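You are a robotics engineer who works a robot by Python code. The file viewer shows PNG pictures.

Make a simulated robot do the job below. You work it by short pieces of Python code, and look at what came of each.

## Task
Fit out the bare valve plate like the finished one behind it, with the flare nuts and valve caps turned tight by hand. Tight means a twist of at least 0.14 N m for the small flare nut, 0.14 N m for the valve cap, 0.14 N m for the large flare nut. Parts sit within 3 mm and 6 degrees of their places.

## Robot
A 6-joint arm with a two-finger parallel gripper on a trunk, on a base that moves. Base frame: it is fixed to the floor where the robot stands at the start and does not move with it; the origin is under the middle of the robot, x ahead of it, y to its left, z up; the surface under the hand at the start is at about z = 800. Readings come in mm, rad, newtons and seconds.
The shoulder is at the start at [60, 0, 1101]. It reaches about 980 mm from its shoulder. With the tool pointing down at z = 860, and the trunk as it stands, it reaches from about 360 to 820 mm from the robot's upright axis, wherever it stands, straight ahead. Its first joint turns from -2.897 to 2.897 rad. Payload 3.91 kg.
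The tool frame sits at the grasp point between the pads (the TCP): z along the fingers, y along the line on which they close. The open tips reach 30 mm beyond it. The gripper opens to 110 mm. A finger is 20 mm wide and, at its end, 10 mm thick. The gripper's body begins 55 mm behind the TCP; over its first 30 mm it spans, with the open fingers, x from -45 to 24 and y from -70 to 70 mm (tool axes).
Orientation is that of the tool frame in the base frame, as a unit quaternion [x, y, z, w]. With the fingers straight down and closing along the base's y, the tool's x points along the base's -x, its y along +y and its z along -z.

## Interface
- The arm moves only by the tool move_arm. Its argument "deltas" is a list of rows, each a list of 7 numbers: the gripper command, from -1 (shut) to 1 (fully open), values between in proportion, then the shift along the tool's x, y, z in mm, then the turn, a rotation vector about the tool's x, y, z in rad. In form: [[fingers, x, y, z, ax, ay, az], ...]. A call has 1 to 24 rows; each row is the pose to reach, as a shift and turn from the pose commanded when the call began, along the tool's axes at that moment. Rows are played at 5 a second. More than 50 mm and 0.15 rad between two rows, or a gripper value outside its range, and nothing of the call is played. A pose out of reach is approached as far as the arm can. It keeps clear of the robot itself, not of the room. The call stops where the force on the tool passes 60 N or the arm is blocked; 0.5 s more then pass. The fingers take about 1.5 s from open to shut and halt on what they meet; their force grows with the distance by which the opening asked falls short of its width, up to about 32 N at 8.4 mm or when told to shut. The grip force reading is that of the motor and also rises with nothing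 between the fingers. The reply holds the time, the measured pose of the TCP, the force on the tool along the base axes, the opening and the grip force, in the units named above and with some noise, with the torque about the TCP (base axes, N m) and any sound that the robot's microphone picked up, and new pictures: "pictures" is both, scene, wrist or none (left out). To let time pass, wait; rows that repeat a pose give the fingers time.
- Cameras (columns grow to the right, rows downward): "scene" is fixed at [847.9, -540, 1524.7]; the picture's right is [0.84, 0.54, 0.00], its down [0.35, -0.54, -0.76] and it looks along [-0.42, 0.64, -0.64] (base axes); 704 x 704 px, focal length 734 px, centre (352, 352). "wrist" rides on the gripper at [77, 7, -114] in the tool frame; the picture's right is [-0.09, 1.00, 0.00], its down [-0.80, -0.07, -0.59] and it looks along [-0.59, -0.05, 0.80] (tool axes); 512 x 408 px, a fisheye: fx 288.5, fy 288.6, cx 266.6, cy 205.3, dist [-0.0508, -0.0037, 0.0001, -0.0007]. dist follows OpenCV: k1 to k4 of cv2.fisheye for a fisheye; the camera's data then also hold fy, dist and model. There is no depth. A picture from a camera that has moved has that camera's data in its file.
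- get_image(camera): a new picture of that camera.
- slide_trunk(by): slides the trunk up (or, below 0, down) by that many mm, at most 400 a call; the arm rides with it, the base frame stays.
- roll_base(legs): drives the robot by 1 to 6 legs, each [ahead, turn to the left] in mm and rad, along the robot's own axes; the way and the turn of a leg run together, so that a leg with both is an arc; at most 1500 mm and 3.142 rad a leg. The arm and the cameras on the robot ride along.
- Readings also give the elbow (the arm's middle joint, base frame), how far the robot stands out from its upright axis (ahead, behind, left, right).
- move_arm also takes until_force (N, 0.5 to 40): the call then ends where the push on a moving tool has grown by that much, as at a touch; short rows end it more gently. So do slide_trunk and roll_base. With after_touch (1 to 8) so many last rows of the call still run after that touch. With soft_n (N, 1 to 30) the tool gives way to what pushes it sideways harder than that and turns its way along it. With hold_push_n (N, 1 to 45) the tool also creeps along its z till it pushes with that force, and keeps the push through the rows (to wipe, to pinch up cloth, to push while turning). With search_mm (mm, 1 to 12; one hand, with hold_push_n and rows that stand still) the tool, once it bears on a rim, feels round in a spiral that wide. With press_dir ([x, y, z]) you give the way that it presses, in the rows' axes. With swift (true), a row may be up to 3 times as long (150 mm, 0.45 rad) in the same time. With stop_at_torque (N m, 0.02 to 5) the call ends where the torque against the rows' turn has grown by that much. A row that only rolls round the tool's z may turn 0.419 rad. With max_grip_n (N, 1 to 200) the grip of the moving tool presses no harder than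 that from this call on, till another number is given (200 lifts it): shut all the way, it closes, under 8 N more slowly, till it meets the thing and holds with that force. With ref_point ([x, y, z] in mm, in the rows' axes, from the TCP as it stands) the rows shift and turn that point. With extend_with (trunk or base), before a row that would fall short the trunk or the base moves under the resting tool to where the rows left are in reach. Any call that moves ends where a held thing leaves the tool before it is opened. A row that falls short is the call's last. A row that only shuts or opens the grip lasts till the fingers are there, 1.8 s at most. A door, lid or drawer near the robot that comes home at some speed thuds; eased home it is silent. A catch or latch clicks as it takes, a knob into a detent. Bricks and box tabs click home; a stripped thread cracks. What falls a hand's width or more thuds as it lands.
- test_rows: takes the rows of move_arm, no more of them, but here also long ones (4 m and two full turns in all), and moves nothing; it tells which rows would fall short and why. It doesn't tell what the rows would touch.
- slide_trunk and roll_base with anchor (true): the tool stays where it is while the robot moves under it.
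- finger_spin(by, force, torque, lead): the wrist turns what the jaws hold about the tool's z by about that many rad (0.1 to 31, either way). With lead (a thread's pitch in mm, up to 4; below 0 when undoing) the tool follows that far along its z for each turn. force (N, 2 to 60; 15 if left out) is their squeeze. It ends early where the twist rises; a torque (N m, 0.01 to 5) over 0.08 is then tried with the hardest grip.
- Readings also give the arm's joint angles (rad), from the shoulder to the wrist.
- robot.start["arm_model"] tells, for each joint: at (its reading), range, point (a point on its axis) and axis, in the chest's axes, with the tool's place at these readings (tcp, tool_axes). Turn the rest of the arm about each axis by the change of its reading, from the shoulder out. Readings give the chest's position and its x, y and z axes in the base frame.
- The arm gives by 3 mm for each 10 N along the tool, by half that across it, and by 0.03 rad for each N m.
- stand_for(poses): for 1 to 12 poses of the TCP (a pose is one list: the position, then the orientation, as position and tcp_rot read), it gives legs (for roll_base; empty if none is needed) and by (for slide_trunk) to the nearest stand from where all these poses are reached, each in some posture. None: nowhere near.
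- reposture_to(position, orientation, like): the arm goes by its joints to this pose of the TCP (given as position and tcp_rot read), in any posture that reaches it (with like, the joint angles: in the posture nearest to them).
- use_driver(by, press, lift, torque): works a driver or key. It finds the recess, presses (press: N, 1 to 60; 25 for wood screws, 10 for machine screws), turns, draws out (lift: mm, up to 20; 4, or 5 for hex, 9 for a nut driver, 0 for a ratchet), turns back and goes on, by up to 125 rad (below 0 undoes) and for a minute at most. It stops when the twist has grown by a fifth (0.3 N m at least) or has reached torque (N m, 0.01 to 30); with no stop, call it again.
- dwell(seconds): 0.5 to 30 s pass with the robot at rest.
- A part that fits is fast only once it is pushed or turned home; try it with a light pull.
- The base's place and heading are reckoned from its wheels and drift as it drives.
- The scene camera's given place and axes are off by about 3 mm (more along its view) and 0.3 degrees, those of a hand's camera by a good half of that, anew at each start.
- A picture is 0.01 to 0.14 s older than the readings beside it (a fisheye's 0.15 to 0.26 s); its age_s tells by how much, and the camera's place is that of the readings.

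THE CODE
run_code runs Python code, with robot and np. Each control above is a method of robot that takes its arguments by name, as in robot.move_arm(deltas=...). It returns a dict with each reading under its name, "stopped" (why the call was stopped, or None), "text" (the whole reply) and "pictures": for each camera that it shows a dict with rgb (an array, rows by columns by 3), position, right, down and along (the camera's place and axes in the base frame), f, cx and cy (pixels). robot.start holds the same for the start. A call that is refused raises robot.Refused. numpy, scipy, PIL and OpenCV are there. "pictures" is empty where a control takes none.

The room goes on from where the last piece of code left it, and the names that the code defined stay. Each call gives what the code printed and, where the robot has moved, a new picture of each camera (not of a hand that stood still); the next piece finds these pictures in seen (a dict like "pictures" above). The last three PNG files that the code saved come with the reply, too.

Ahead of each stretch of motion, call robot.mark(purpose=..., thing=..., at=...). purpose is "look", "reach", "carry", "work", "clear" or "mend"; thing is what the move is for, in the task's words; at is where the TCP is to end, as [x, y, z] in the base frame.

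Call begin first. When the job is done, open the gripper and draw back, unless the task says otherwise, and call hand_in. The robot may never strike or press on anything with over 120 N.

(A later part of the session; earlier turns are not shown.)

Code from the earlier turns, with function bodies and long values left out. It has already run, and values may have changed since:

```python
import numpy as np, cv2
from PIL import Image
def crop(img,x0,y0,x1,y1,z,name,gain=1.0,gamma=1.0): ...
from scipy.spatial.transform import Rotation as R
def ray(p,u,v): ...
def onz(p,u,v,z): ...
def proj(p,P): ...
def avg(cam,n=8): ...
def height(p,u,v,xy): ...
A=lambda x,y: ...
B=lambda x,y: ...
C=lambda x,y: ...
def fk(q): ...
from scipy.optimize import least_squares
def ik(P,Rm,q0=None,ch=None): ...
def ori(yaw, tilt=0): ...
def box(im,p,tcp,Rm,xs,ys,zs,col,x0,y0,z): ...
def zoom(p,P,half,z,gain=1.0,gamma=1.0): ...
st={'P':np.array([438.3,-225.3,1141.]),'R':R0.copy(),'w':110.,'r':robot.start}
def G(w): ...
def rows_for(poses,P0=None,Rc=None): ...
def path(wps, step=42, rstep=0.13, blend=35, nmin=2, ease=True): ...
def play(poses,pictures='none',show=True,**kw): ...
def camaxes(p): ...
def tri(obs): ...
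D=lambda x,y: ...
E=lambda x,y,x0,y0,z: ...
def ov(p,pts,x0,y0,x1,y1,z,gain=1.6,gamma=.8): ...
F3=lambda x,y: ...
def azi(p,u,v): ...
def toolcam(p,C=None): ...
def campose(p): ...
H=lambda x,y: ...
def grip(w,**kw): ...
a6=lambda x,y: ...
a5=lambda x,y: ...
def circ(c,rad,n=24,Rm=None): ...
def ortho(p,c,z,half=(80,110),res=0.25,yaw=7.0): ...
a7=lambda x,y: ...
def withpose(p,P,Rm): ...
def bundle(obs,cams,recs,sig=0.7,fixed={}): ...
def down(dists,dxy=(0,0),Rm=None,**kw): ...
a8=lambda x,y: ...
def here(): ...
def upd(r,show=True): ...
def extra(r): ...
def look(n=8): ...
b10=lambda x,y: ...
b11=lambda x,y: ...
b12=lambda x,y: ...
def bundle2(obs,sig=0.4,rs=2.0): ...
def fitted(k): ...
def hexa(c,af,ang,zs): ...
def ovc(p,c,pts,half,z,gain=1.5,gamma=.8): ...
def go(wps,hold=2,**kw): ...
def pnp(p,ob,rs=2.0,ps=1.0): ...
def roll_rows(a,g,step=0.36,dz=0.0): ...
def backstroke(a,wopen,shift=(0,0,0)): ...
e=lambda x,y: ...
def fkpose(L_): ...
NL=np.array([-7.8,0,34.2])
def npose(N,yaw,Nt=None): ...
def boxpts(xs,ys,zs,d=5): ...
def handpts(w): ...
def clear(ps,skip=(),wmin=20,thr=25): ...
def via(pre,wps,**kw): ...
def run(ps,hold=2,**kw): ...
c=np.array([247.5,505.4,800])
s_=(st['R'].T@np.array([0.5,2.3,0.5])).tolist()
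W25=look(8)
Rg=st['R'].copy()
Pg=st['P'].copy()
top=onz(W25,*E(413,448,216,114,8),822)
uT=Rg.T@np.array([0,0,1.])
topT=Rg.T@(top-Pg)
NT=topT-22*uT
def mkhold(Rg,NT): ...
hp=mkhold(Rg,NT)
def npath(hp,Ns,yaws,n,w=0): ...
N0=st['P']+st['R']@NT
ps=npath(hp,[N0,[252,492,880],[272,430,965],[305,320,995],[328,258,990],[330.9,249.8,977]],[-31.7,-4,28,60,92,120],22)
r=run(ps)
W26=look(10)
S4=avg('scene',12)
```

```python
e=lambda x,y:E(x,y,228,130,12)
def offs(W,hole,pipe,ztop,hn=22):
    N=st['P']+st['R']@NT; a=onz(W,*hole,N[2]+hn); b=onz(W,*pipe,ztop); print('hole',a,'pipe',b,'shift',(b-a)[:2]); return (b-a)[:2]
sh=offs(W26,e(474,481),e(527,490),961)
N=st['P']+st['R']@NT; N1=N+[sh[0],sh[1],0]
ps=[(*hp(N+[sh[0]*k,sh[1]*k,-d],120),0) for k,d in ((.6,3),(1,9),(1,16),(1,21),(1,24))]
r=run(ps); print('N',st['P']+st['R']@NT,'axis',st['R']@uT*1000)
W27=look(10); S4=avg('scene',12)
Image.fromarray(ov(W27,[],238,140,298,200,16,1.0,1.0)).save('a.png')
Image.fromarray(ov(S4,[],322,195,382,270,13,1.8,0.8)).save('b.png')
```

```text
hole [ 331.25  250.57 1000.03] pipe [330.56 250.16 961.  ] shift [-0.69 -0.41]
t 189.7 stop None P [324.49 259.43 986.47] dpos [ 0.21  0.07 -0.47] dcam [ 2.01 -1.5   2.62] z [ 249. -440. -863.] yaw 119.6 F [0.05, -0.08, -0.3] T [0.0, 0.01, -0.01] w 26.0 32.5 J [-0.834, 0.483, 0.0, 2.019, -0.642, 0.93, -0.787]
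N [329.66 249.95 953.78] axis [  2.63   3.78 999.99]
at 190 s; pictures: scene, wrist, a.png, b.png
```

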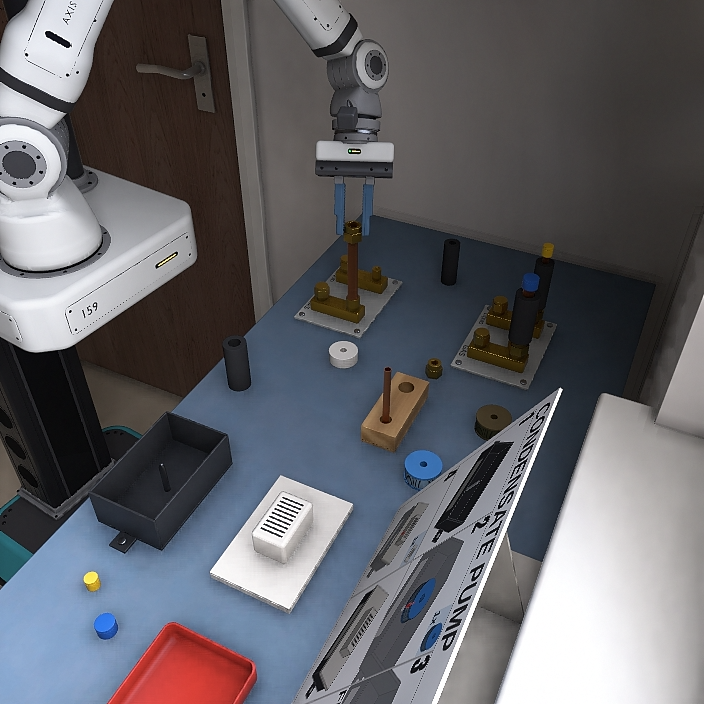

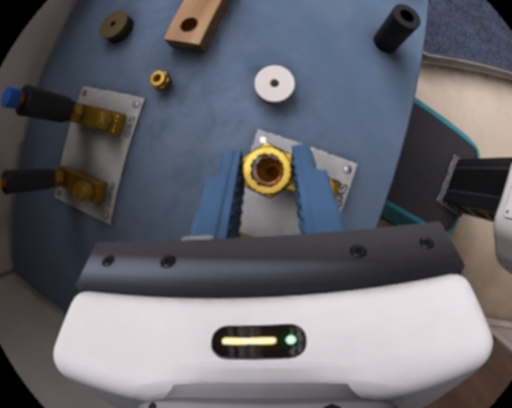

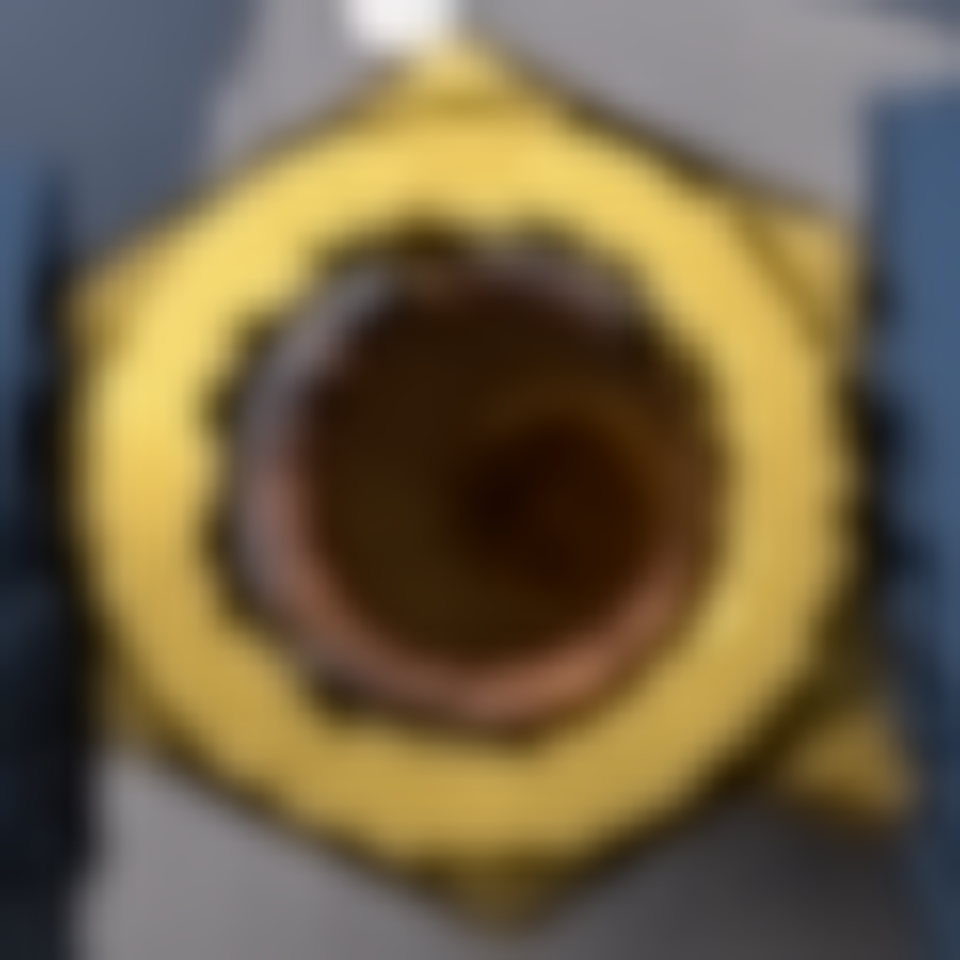

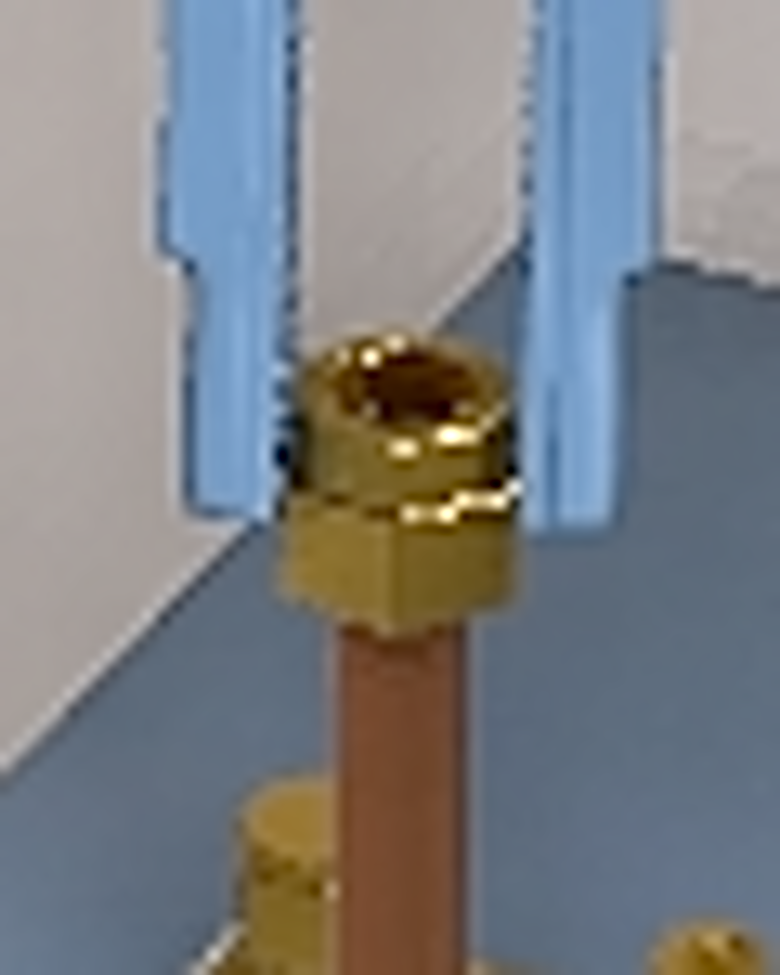

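```python
r=down([1.5,3.5,5.5,7.5,9.5,11.5,14,17,21,26,31,36],(0,0),until_force=2); extra(r); print('N',st['P']+st['R']@NT,'axis',st['R']@uT*1000)
W27=look(6); S4=avg('scene',8)
Image.fromarray(ov(W27,[],228,130,308,210,12,1.0,1.0)).save('a.png')
Image.fromarray(ov(S4,[],322,215,382,315,10,1.8,0.8)).save('b.png')
```

```text
t 192.5 stop None P [324.97 259.9  950.42] dpos [ 0.53 -0.6   1.38] dcam [ 1.8  -4.05  1.15] z [ 249. -440. -863.] yaw 119.6 F [-0.7, -0.4, -0.3] T [-0.03, 0.01, 0.01] w 26.0 31.6 J [-0.834, 0.555, 0.0, 2.028, -0.682, 0.866, -0.723]

N [330.15 250.42 917.73] axis [  2.34   3.74 999.99]
at 193 s; pictures: scene, wrist, a.png, b.png
```

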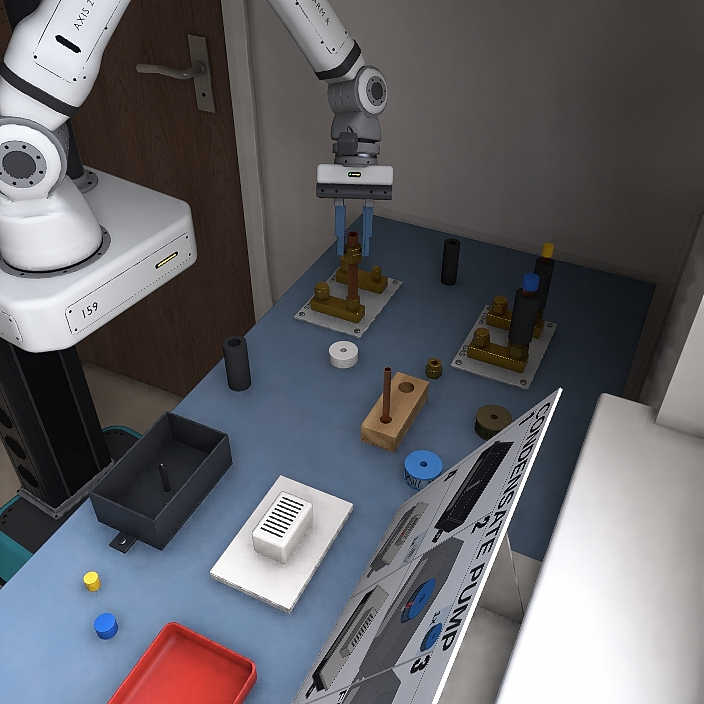

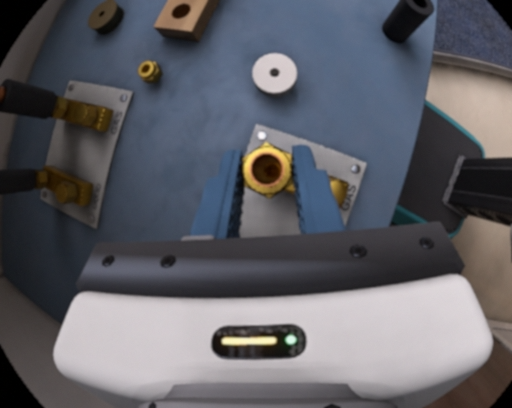

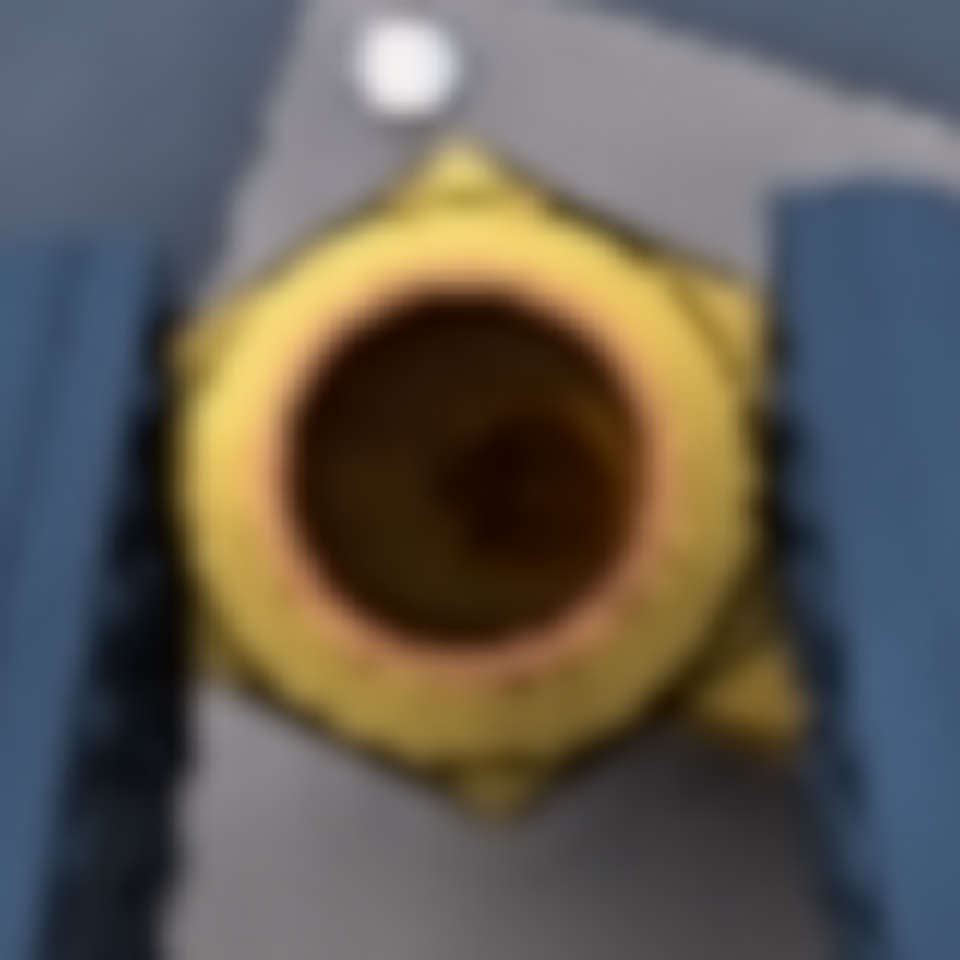

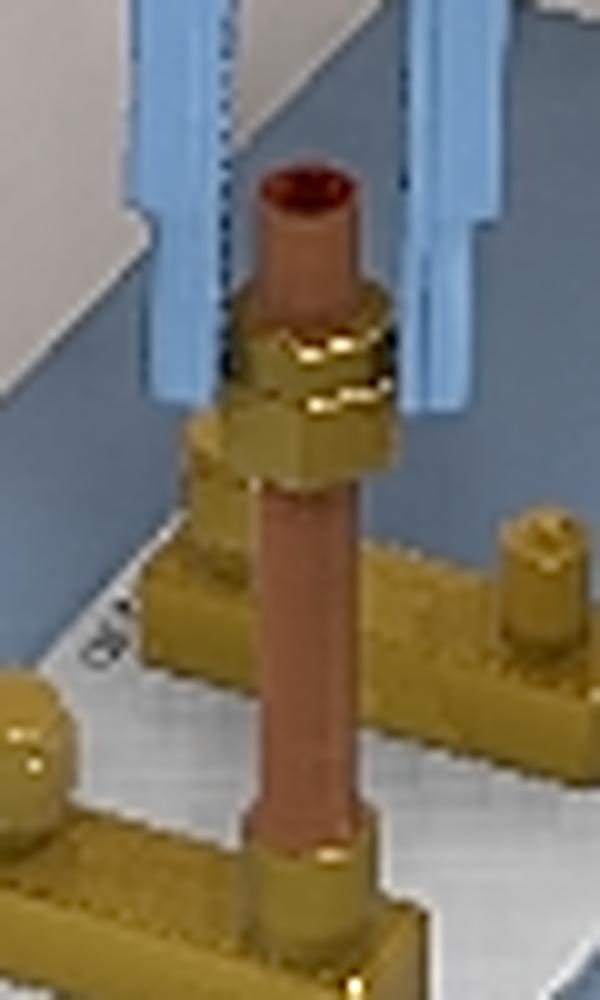

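```python
r=down([10,20,30,40,50,60,66,70,72.5]+list(np.arange(74,88,1.2)),(0,0),until_force=3); extra(r); print('N',st['P']+st['R']@NT,'axis',st['R']@uT*1000)
W27=look(6); S4=avg('scene',8)
Image.fromarray(ov(S4,[],322,215,382,325,9,1.8,0.8)).save('b.png')
```

```text
t 196.3 stop stopped in row 10: the force on the tool changed by as much as was asked; the commanded pose now lies on the row's line, as far along as the tool got P [324.34 260.39 879.34] dpos [-0.54  0.01 -0.84] dcam [ 1.89 -3.   -0.66] z [ 251. -439. -863.] yaw 119.8 F [-0.1, 0.7, 1.9] T [0.01, -0.07, 0.01] w 26.0 32.1 J [-0.836, 0.707, 0.0, 2.025, -0.778, 0.754, -0.585]
stopped in row 10: the force on the tool changed by as much as was asked; the commanded pose now lies on the row's line, as far along as the tool got
N [329.57 250.95 846.65] axis [  1.5    3.21 999.99]
at 196 s; pictures: scene, wrist, b.png
```

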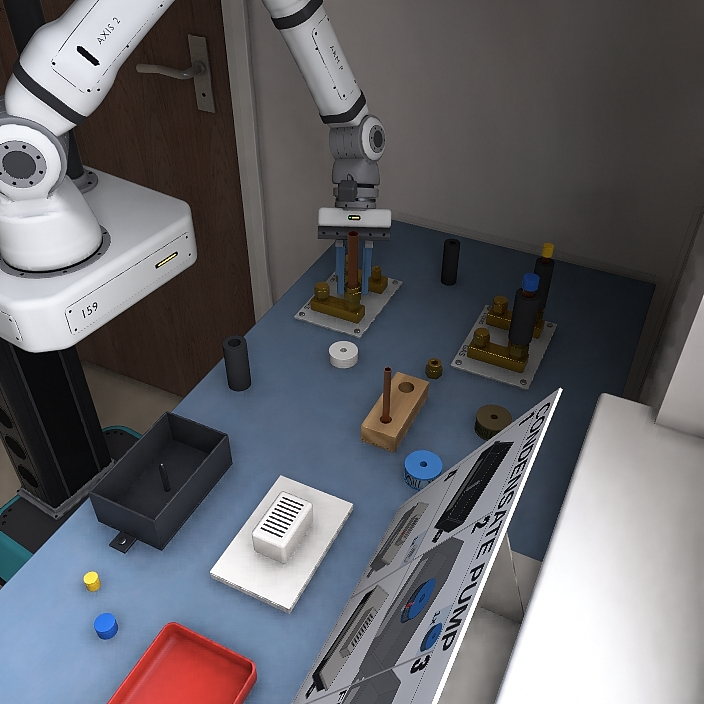

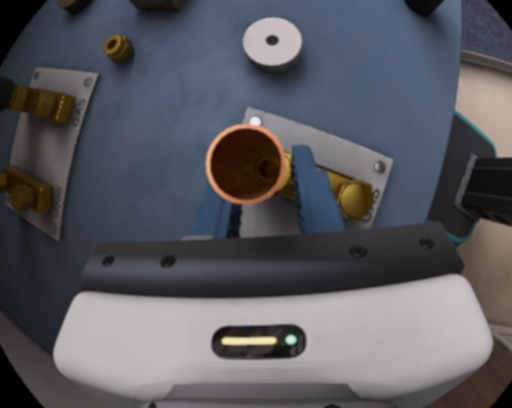

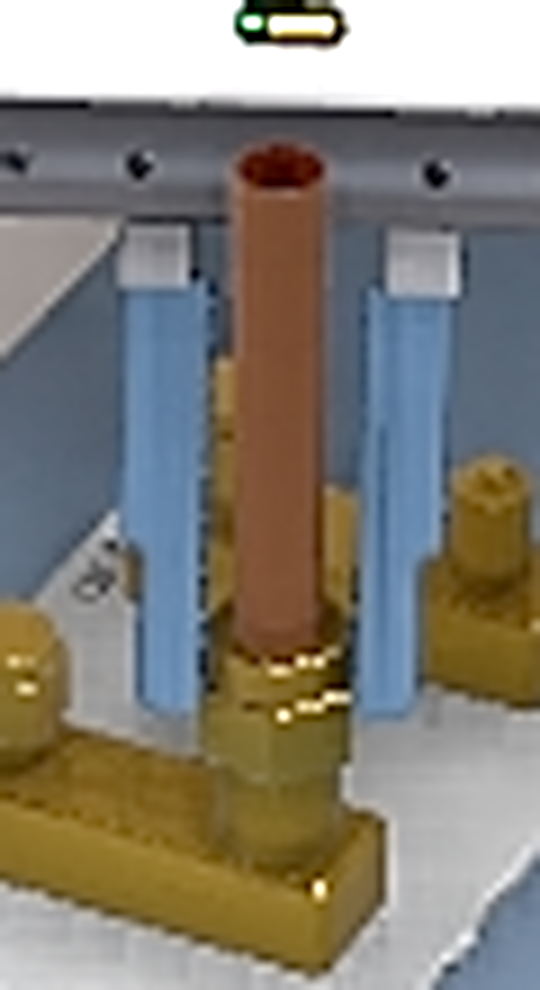

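```python
Image.fromarray(ov(W27,circ([330.6,250.2,961],7.9,12),195,95,405,235,5,1.2,0.9)).save('a.png')
N=st['P']+st['R']@NT
for z in (958,961,964): print(onz(W27,246.3,164,z), np.linalg.norm(onz(W27,205.5,164,z)-onz(W27,287,164,z)))
print(N,W27['position'])
Image.fromarray(ov(S4,[],338,275,370,320,22,1.8,0.8)).save('b.png')
```

```text
[329.71 251.38 958.  ] 16.89004365805808
[329.35 251.33 961.  ] 16.024850519367327
[328.98 251.28 964.  ] 15.159657380676572
[329.57 250.95 846.65] [ 322.63  250.35 1016.57]
at 196 s; pictures: a.png, b.png
```

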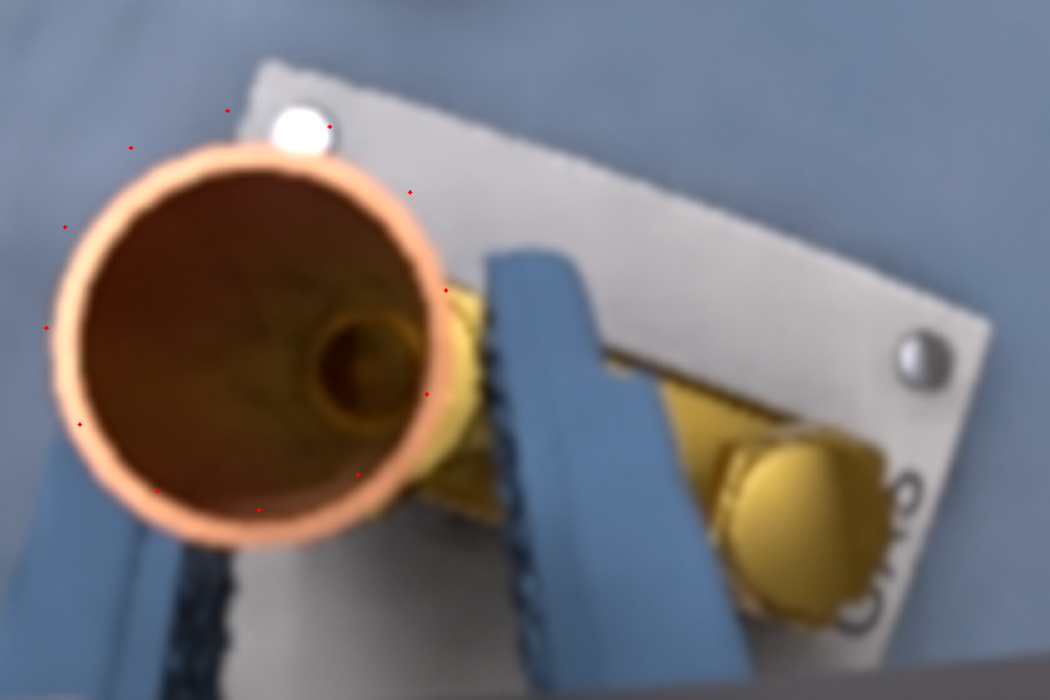

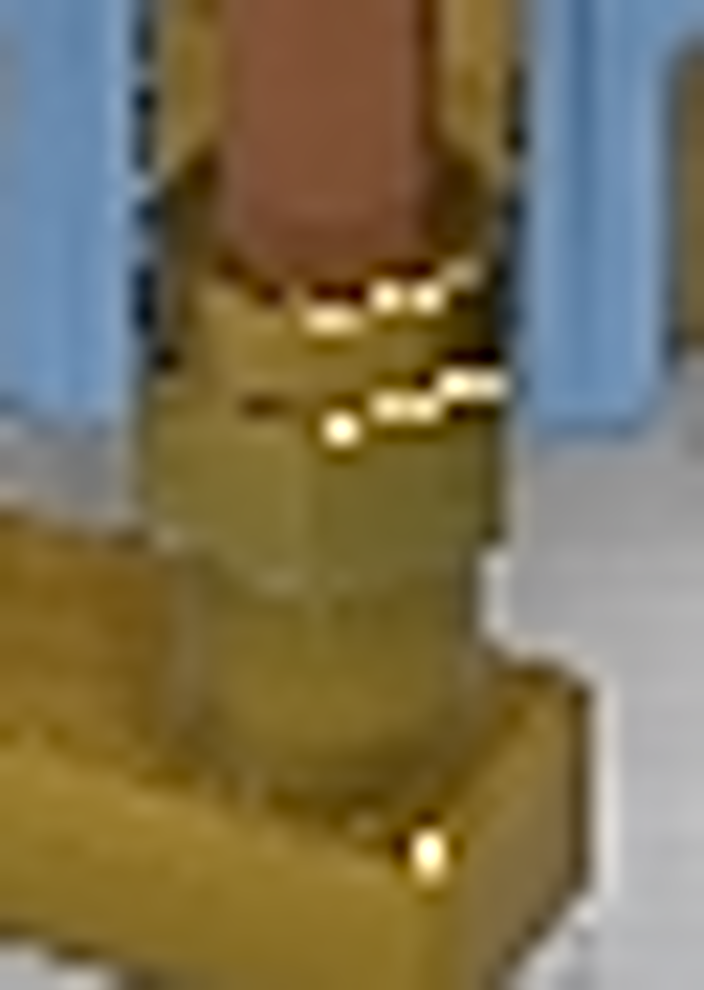

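```python
robot.mark(purpose='work',thing='large flare nut',at=hp([330,250.5,832],120)[0].tolist())
pd=(-uT).tolist()
r=robot.move_arm(deltas=[[-1,0,0,0,0,0,0]]*2,hold_push_n=8,search_mm=1.5,press_dir=pd,pictures='none'); upd(r); extra(r); print('N',st['P']+st['R']@NT,'axis',st['R']@uT*1000)
W28=look(6); S4=avg('scene',8)
Image.fromarray(ov(S4,[],322,215,382,325,9,1.8,0.8)).save('b.png')
```

```text
t 213.1 stop None P [325.17 259.46 873.79] dpos [ 0.13 -0.56  1.71] dcam [ 0.3  -3.45  2.76] z [ 257. -431. -865.] yaw 120.6 F [-0.5, 0.78, 7.17] T [-0.06, 0.01, -0.02] w 26.0 32.5 J [-0.833, 0.716, 0.0, 2.03, -0.798, 0.735, -0.578]
the tool went since the first touch: [0.9, -0.8, -4.6]
N [330.52 250.24 841.05] axis [   2.22   -1.16 1000.  ]
at 213 s; pictures: scene, wrist, b.png
```

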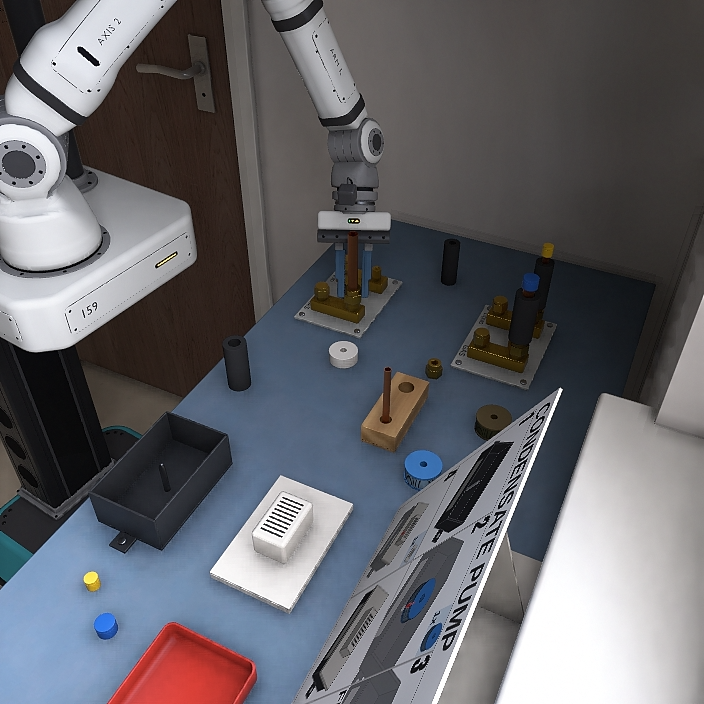

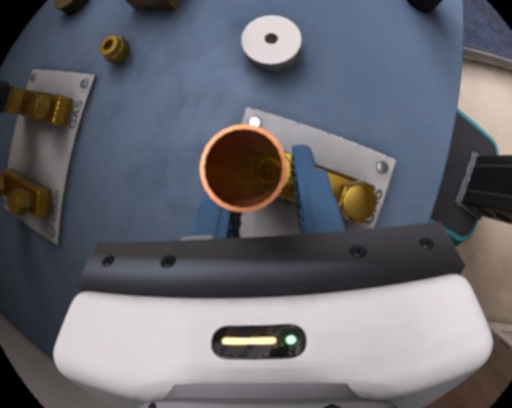

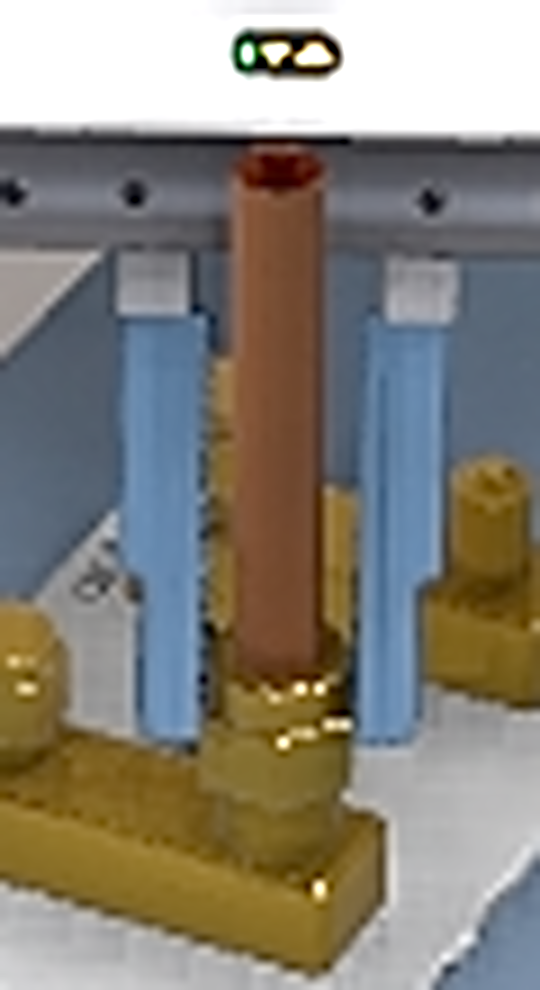

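```python
def cone_rows(a,g,step=0.148,ease=True,shift=(0,0,0)):
    n=int(np.ceil(abs(a)/step+(1.0 if ease else 0))); v=np.ones(n)
    if ease: v[0]=v[-1]=0.5
    t=np.cumsum(v)/v.sum(); rows=[]
    for x in t:
        rv=-uT*a*x; rows.append([g]+(NT-R.from_rotvec(rv).apply(NT)+np.array(shift)*min(1,3*x)).tolist()+rv.tolist())
    return rows
def rep():
    r=st['r']; N=st['P']+st['R']@NT; F=np.array(r.get('mean force',r['wrist_force'])); tz=r['ft_torque'][2]-np.cross((N-st['P'])/1000,F)[2]
    print('   N',N,'axis',np.round(st['R']@uT*1000),'twist %.3f'%tz); return tz
r=robot.move_arm(deltas=cone_rows(np.radians(60),-1,0.12),hold_push_n=5,press_dir=pd,stop_at_torque=0.2,pictures='none'); upd(r); extra(r); rep()
```

```text
t 215.5 stop None P [335.16 259.14 873.84] dpos [ 0.74 -0.44  0.46] dcam [ 0.09 -1.31  1.38] z [-252. -432. -866.] yaw 59.7 F [-0.2, 3.6, 3.2] T [0.03, -0.03, 0.01] w 26.0 31.9 J [-0.679, 0.831, 0.0, 1.742, -0.204, 1.073, -0.22]

   N [329.67 250.07 841.09] axis [   1.   -5. 1000.] twist 0.032
at 216 s; pictures: scene, wrist
```

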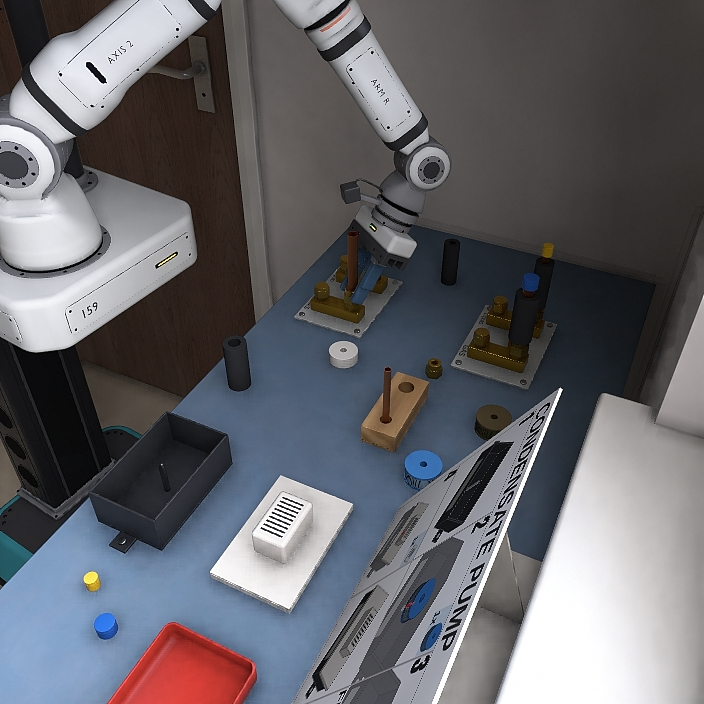

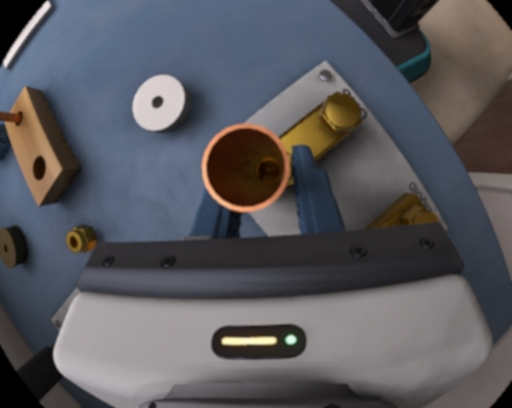

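```python
clear([(*hp([330,250,833],y),38) for y in range(120,-62,-10)],wmin=38)
r=robot.move_arm(deltas=cone_rows(np.radians(120),-1),hold_push_n=4,press_dir=pd,stop_at_torque=0.2,pictures='none'); upd(r); extra(r); rep()
W29=look(4)
```

```text
{('pipeL', 'finger'): (10.1, 4), ('capG', 'finger'): (4.7, 0), ('pipeL', 'body'): (8.8, 14), ('pipeL', 'wrist'): (14.3, 13)}
t 219.1 stop None P [335.28 240.94 873.82] dpos [ 0.62 -1.44  0.58] dcam [ 2.67 -1.26  1.07] z [-254.  446. -858.] yaw -60.3 F [-1.7, 7.6, 0.6] T [0.38, -0.08, -0.02] w 26.0 32.5 J [-0.332, 0.703, 0.0, 2.073, 0.906, 0.696, 0.579]

   N [329.94 250.66 841.22] axis [   2.  -12. 1000.] twist 0.004
at 219 s; pictures: scene, wrist
```

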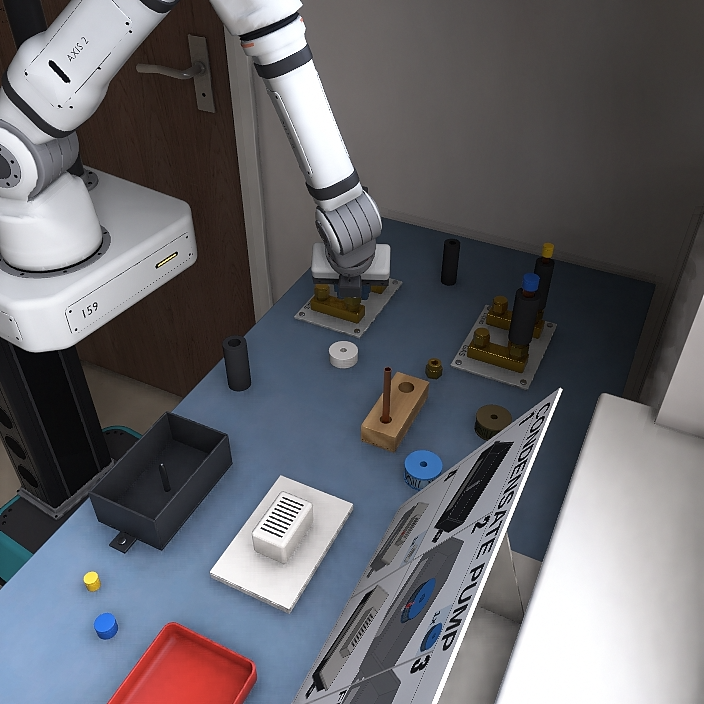

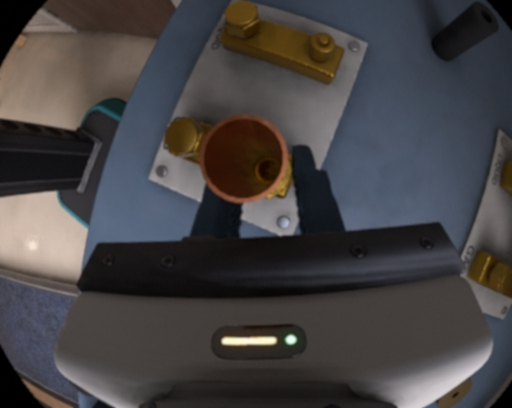

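```python
from scipy.ndimage import map_coordinates, gaussian_filter1d
def ring(W,u,v,r0,r1,ch=0,sign=1):
    img=W['rgb'][...,ch].astype(float)
    for it in range(3):
        pts=[]
        for a in np.linspace(0,2*np.pi,72,endpoint=False):
            rr=np.arange(r0,r1,0.1); pr=map_coordinates(img,[v+rr*np.sin(a),u+rr*np.cos(a)],order=3)
            g=sign*gaussian_filter1d(pr,5,order=1); i=g.argmax(); pts.append((u+rr[i]*np.cos(a),v+rr[i]*np.sin(a)))
        pts=np.array(pts); s=least_squares(lambda x:np.hypot(pts[:,0]-x[0],pts[:,1]-x[1])-x[2],[u,v,(r0+r1)/2],loss='cauchy',f_scale=0.3); u,v=s.x[:2]
    return s.x,np.median(np.abs(s.fun))
for W in (W27,W28,W29):
    x,e_=ring(W,245,164,30,47); print(x,e_,'dist',6.95*288.5/x[2])
```

```text
[245.47 163.64  35.48] 0.12434589218765524 dist 56.51752972645359
[242.99 167.88  38.75] 0.14865865696301483 dist 51.73740415201469
[242.89 158.02  39.37] 0.17979759853213295 dist 50.928738253631636
at 219 s; pictures: none, as the robot has not moved
```

```python
def coneback(a,wopen,shift=(0,0,0)):
    g=G(wopen); s_=st['R'].T@np.array(shift,float)
    rows=[[g,0,0,0,0,0,0]]+cone_rows(-a,g,0.149,True,s_)
    if len(rows)>24: rows=[[g,0,0,0,0,0,0]]+cone_rows(-a,g,0.1497,False,s_)
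    r=robot.move_arm(deltas=rows,pictures='none'); upd(r,False)
    if r['stopped']: extra(r); return r
    r=robot.move_arm(deltas=[[-1,0,0,0,0,0,0]],pictures='none'); st['w']=0; upd(r); rep(); return r
print(len(cone_rows(np.pi,0,0.149)))
r=robot.move_arm(deltas=cone_rows(np.radians(15),-1),hold_push_n=3,press_dir=pd,stop_at_torque=0.2,pictures='none'); upd(r); rep()
r=coneback(np.pi,40,(0,0.5,0.5))
W30=look(4); print(6.95*288.5/ring(W30,245,164,30,50)[0][2])
```

```text
23
t 220.1 stop None P [333.47 240.05 873.67] dpos [-0.77 -1.55 -0.07] dcam [ 2.04 -1.61  0.44] z [-129.  497. -858.] yaw -75.3 F [0.6, 7.3, 3.9] T [0.39, -0.08, 0.01] w 26.0 32.1 J [-0.328, 0.67, 0.0, 2.166, 1.161, 0.592, 0.565]
   N [330.86 250.83 841.07] axis [  -2.  -12. 1000.] twist 0.036
t 226.6 stop None P [327.65 260.63 873.2 ] dpos [-1.65 -0.43  0.1 ] dcam [ 0.43 -3.4   1.27] z [ 127. -480. -868.] yaw 104.6 F [0.97, 0.05, -0.29] T [-0.02, -0.03, -0.01] w 26.3 31.9 J [-0.805, 0.752, 0.0, 1.937, -0.607, 0.84, -0.522]
   N [330.2  250.48 840.4 ] axis [   3.   -7. 1000.] twist -0.020
50.01983618009253
at 227 s; pictures: scene, wrist
```

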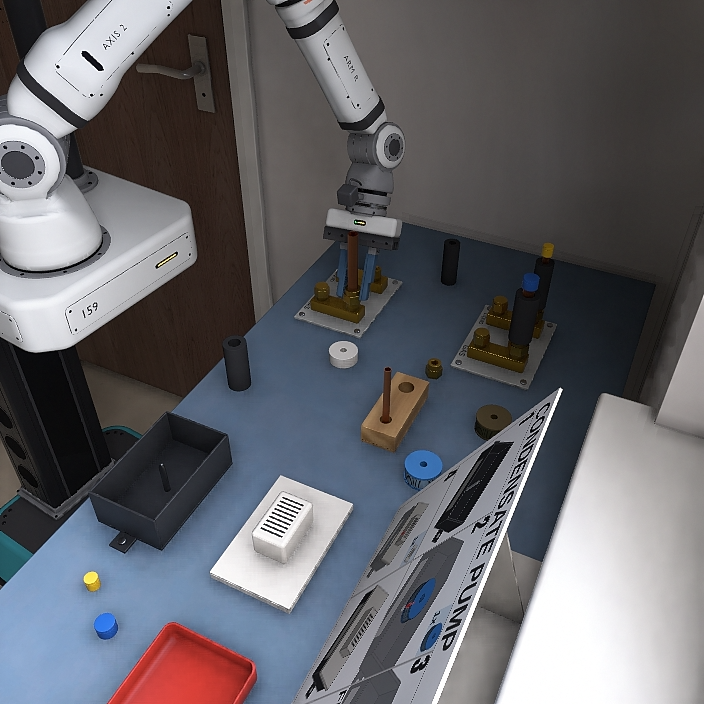

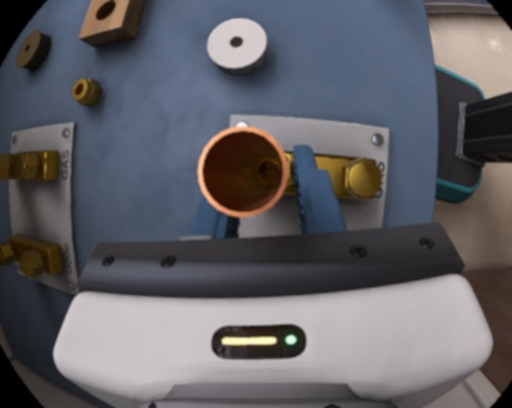

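```python
def coneback(a,wopen,shift=(0,0,0),tilt=(0,0,0)):
    g=G(wopen); s_=st['R'].T@np.array(shift,float); t_=st['R'].T@np.array(tilt,float)/1000
    n=int(np.ceil(a/0.149+1)); v=np.ones(n); v[0]=v[-1]=.5; rows=[[g,0,0,0,0,0,0]]
    for x in np.cumsum(v)/v.sum():
        Q=R.from_rotvec(t_*x)*R.from_rotvec(uT*a*x*0.9995)
        rows.append([g]+(NT-Q.apply(NT)+s_*min(1,3*x)).tolist()+Q.as_rotvec().tolist())
    r=robot.move_arm(deltas=rows,pictures='none'); upd(r,False)
    if r['stopped']: extra(r); return r
    r=robot.move_arm(deltas=[[-1,0,0,0,0,0,0]],pictures='none'); st['w']=0; upd(r); rep(); return r
def stroke(a,step=0.149,tq=0.2,push=3):
    r=robot.move_arm(deltas=cone_rows(a,-1,step),hold_push_n=push,press_dir=(-uT).tolist(),stop_at_torque=tq,pictures='none'); upd(r); rep(); extra(r); return r
def depth(rin=6.95,u=245,v=164,r0=30,r1=56):
    W=look(3); x,e_=ring(W,u,v,r0,r1); print('   pipe top dist %.2f'%(rin*288.5/x[2]),x,round(e_,2)); return W
r=stroke(np.pi); depth()
if not r['stopped']:
    r=coneback(np.pi,40,(0,0,0.7),(-7,0,0)); depth()
    if 25.5<r['grip_width']<27.5: r=stroke(np.pi); depth()
```

```text
t 231.5 stop None P [333.3  239.9  871.91] dpos [ 0.1  -0.5  -0.31] dcam [ 1.19 -1.81  1.28] z [-129.  496. -859.] yaw -75.3 F [-0.8, 3.5, 2.9] T [0.1, -0.31, -0.03] w 26.1 31.7 J [-0.328, 0.674, 0.0, 2.166, 1.166, 0.59, 0.559]
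   N [330.69 250.66 839.31] axis [  -2.  -11. 1000.] twist -0.029

   pipe top dist 49.13 [242.73 159.04  40.81] 0.21
t 238.2 stop None P [328.12 260.61 873.01] dpos [-0.02 -1.41 -0.41] dcam [-0.22 -1.99  0.15] z [ 125. -489. -863.] yaw 104.6 F [0.92, 0.28, 0.24] T [0.01, -0.01, 0.0] w 25.9 31.7 J [-0.806, 0.757, 0.0, 1.93, -0.606, 0.852, -0.524]
   N [330.59 250.13 840.31] axis [   6.    3. 1000.] twist -0.010
   pipe top dist 49.52 [246.   164.13  40.49] 0.1
t 243.3 stop None P [332.64 240.25 871.79] dpos [ 1.76 -1.45  0.11] dcam [ 1.53 -1.55  0.86] z [-127.  491. -862.] yaw -75.6 F [0.6, 1.6, 2.7] T [0.18, -0.2, -0.05] w 25.9 32.1 J [-0.332, 0.672, 0.0, 2.168, 1.164, 0.583, 0.569]
   N [330.08 250.8  839.12] axis [  -2.   -5. 1000.] twist -0.040

   pipe top dist 48.74 [240.74 161.29  41.13] 0.19
at 243 s; pictures: scene, wrist
```

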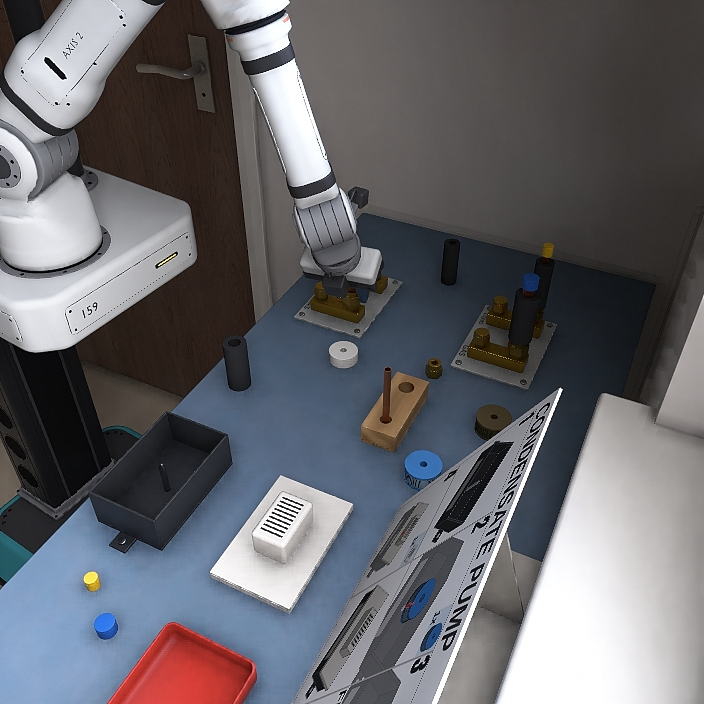

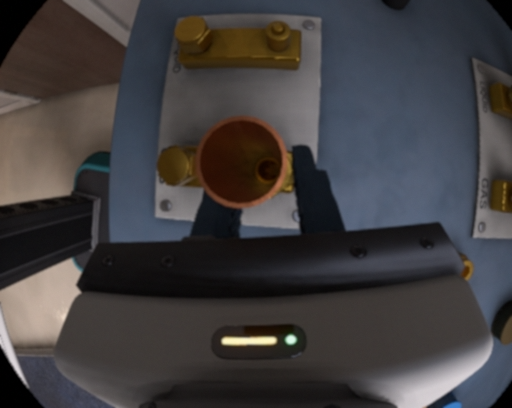

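```python
r=coneback(np.pi,40,(0,0,0.0),(0,-2,0)); depth()
S5=avg('scene',16)
Image.fromarray(np.hstack([ov(S5,[],335,275,375,325,16,1.8,0.8),ov(S5,[],498,325,538,375,16,2.2,0.8)])).save('a.png')
```

```text
t 249.8 stop None P [328.26 260.51 870.  ] dpos [-0.06 -1.91 -0.1 ] dcam [ 0.42 -2.28  2.28] z [ 126. -489. -863.] yaw 104.4 F [0.04, 0.29, 0.03] T [0.0, 0.01, 0.01] w 26.0 31.7 J [-0.806, 0.763, 0.0, 1.93, -0.611, 0.846, -0.513]
   N [330.82 250.06 837.29] axis [   2.    2. 1000.] twist 0.009
   pipe top dist 47.22 [241.54 164.33  42.46] 0.16
at 250 s; pictures: scene, wrist, a.png
```

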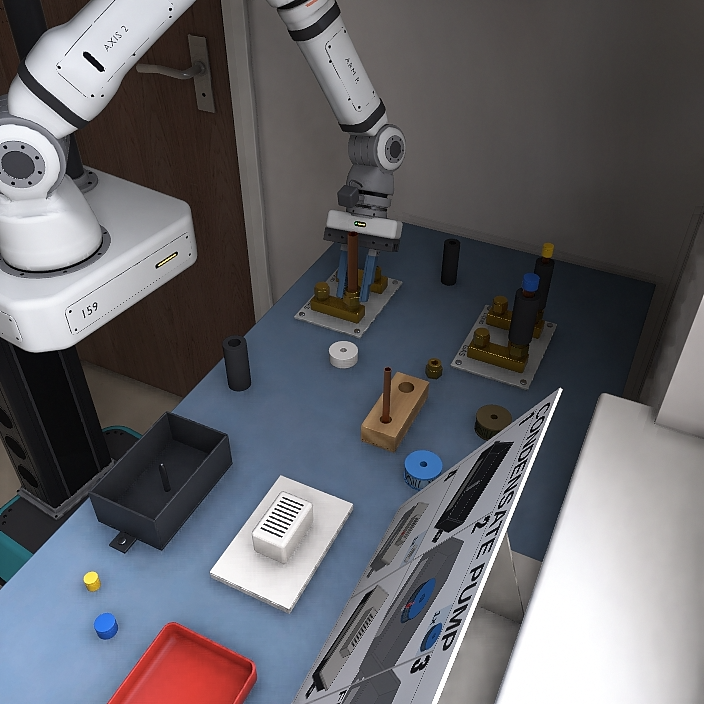

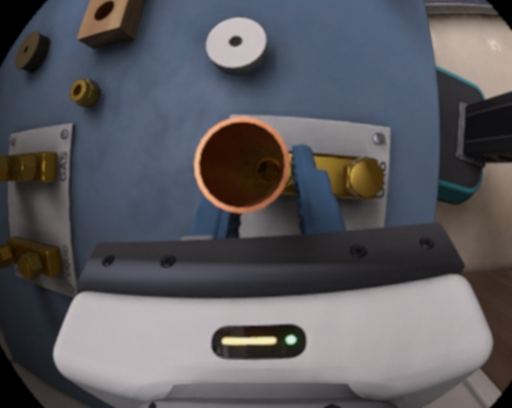

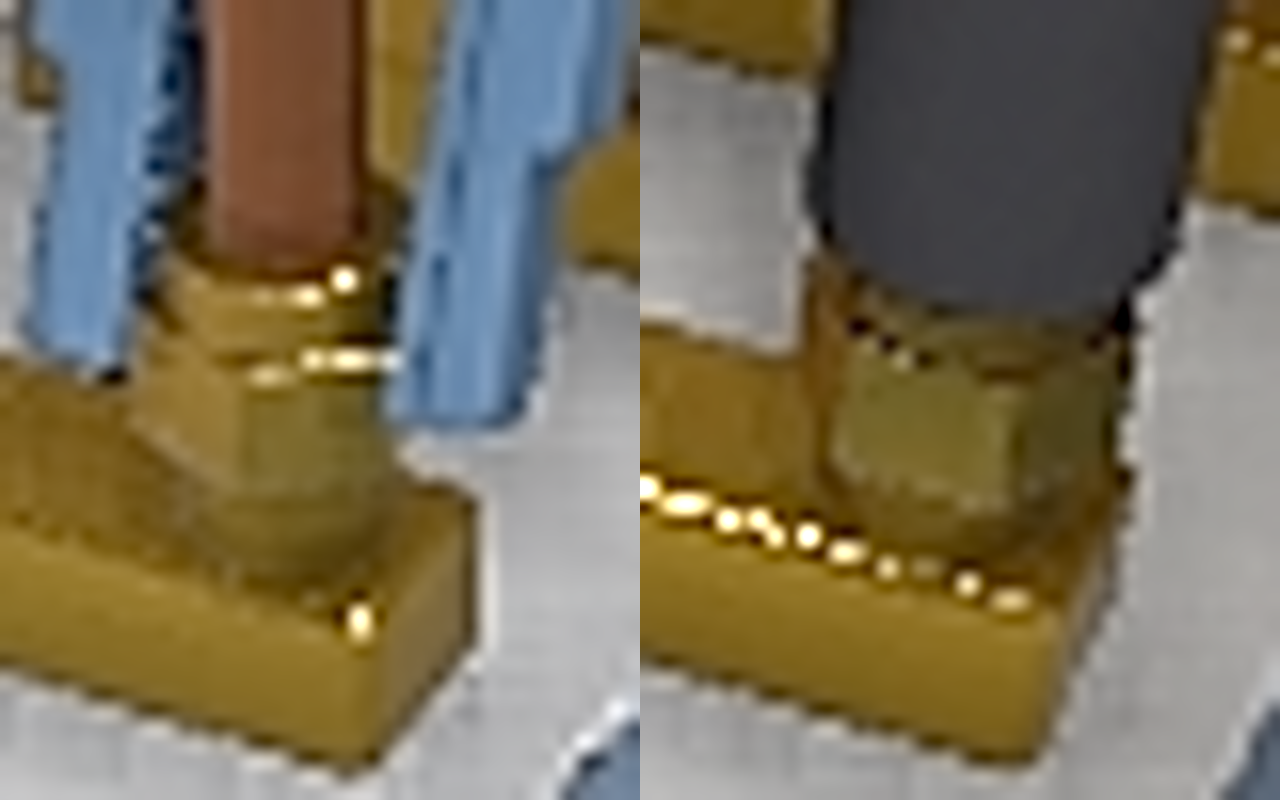

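```python
r=stroke(np.pi,tq=0.15); depth()
if not r['stopped']:
    r=coneback(np.pi,40,(0,0,0.5)); depth()
    if 25.5<r['grip_width']<27.5: r=stroke(np.pi,tq=0.15); depth()
```

```text
t 254.8 stop None P [333.68 240.46 869.32] dpos [-0.08 -0.86  0.18] dcam [ 0.59 -1.03  2.56] z [-126.  491. -862.] yaw -75.7 F [-2.5, 3.6, 3.3] T [0.11, -0.29, 0.05] w 26.0 32.1 J [-0.332, 0.679, 0.0, 2.164, 1.168, 0.581, 0.567]
   N [331.12 250.99 836.64] axis [  -1.   -4. 1000.] twist 0.033

   pipe top dist 46.40 [237.77 163.05  43.21] 0.22
t 261.4 stop None P [327.19 260.47 868.23] dpos [ 0.41 -0.77  0.07] dcam [ 1.62 -2.12  1.13] z [ 127. -489. -863.] yaw 104.7 F [1.56, 0.11, 0.09] T [0.02, -0.04, 0.02] w 26.1 32.1 J [-0.808, 0.766, 0.0, 1.932, -0.614, 0.843, -0.513]
   N [329.74 249.98 835.54] axis [   4.    3. 1000.] twist 0.003
   pipe top dist 45.42 [241.38 163.09  44.14] 0.15
t 266.4 stop None P [333.1  240.13 867.69] dpos [-0.   -0.23 -0.19] dcam [ 1.13 -0.65  1.18] z [-125.  490. -863.] yaw -75.7 F [-0.7, 4.2, 2.5] T [0.27, -0.05, 0.01] w 26.1 31.9 J [-0.332, 0.682, 0.0, 2.166, 1.176, 0.578, 0.557]
   N [330.58 250.65 835.  ] axis [  -2.   -3. 1000.] twist 0.013

   pipe top dist 44.62 [237.29 160.62  44.94] 0.26
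at 266 s; pictures: scene, wrist
```

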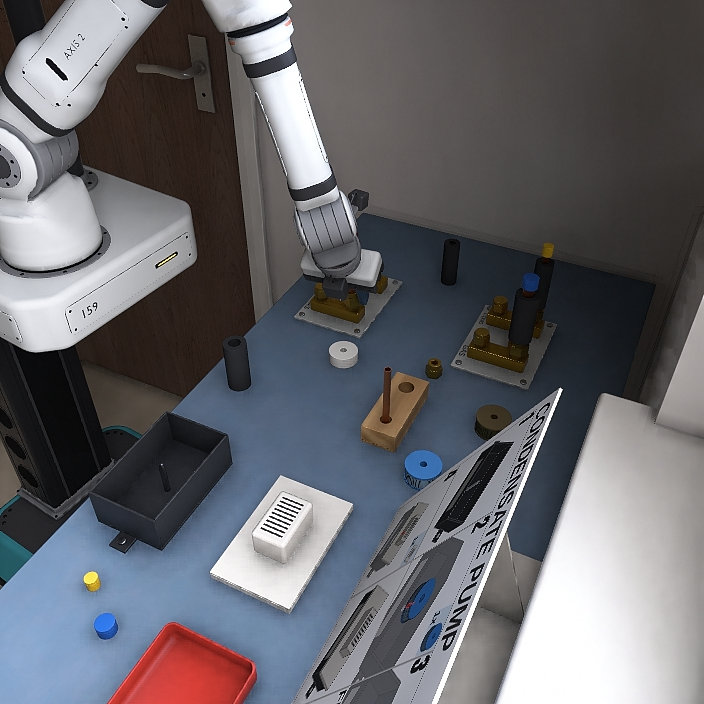

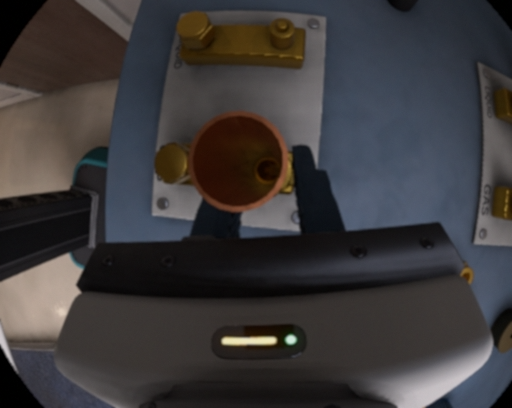

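```python
r=coneback(np.pi,40,(0,0,2.0)); depth()
if 25.5<r['grip_width']<27.5:
    angs=np.cumsum([.07]+[.149]*10+[.12,.11,.10]+[.08]*10)
    rows=[[-1]+(NT-R.from_rotvec(-uT*a).apply(NT)).tolist()+(-uT*a).tolist() for a in angs]; print(np.degrees(angs[-1]))
    r=robot.move_arm(deltas=rows,hold_push_n=3,press_dir=(-uT).tolist(),stop_at_torque=0.15,pictures='none'); upd(r); rep(); extra(r); depth()
```

```text
t 272.7 stop None P [327.51 260.09 867.84] dpos [ 0.39 -0.59  1.36] dcam [ 0.22 -1.89  2.31] z [ 123. -491. -863.] yaw 104.3 F [0.13, 0.04, 0.06] T [0.0, 0.0, 0.01] w 26.2 31.8 J [-0.806, 0.768, 0.0, 1.929, -0.609, 0.846, -0.513]
   N [329.94 249.56 835.15] axis [   5.    4. 1000.] twist 0.009
   pipe top dist 45.50 [241.66 162.13  44.07] 0.17
154.1256468901915
t 277.9 stop None P [337.29 242.06 867.94] dpos [-0.69 -0.86  0.86] dcam [ 0.82 -1.14  1.33] z [-324.  387. -863.] yaw -50.1 F [-0.4, 4.8, 3.7] T [0.36, -0.07, -0.02] w 26.2 32.0 J [-0.347, 0.738, 0.0, 2.007, 0.766, 0.754, 0.56]
   N [330.48 250.43 835.25] axis [  -1.   -3. 1000.] twist 0.009

   pipe top dist 44.55 [237.27 161.2   45.01] 0.23
at 278 s; pictures: scene, wrist
```

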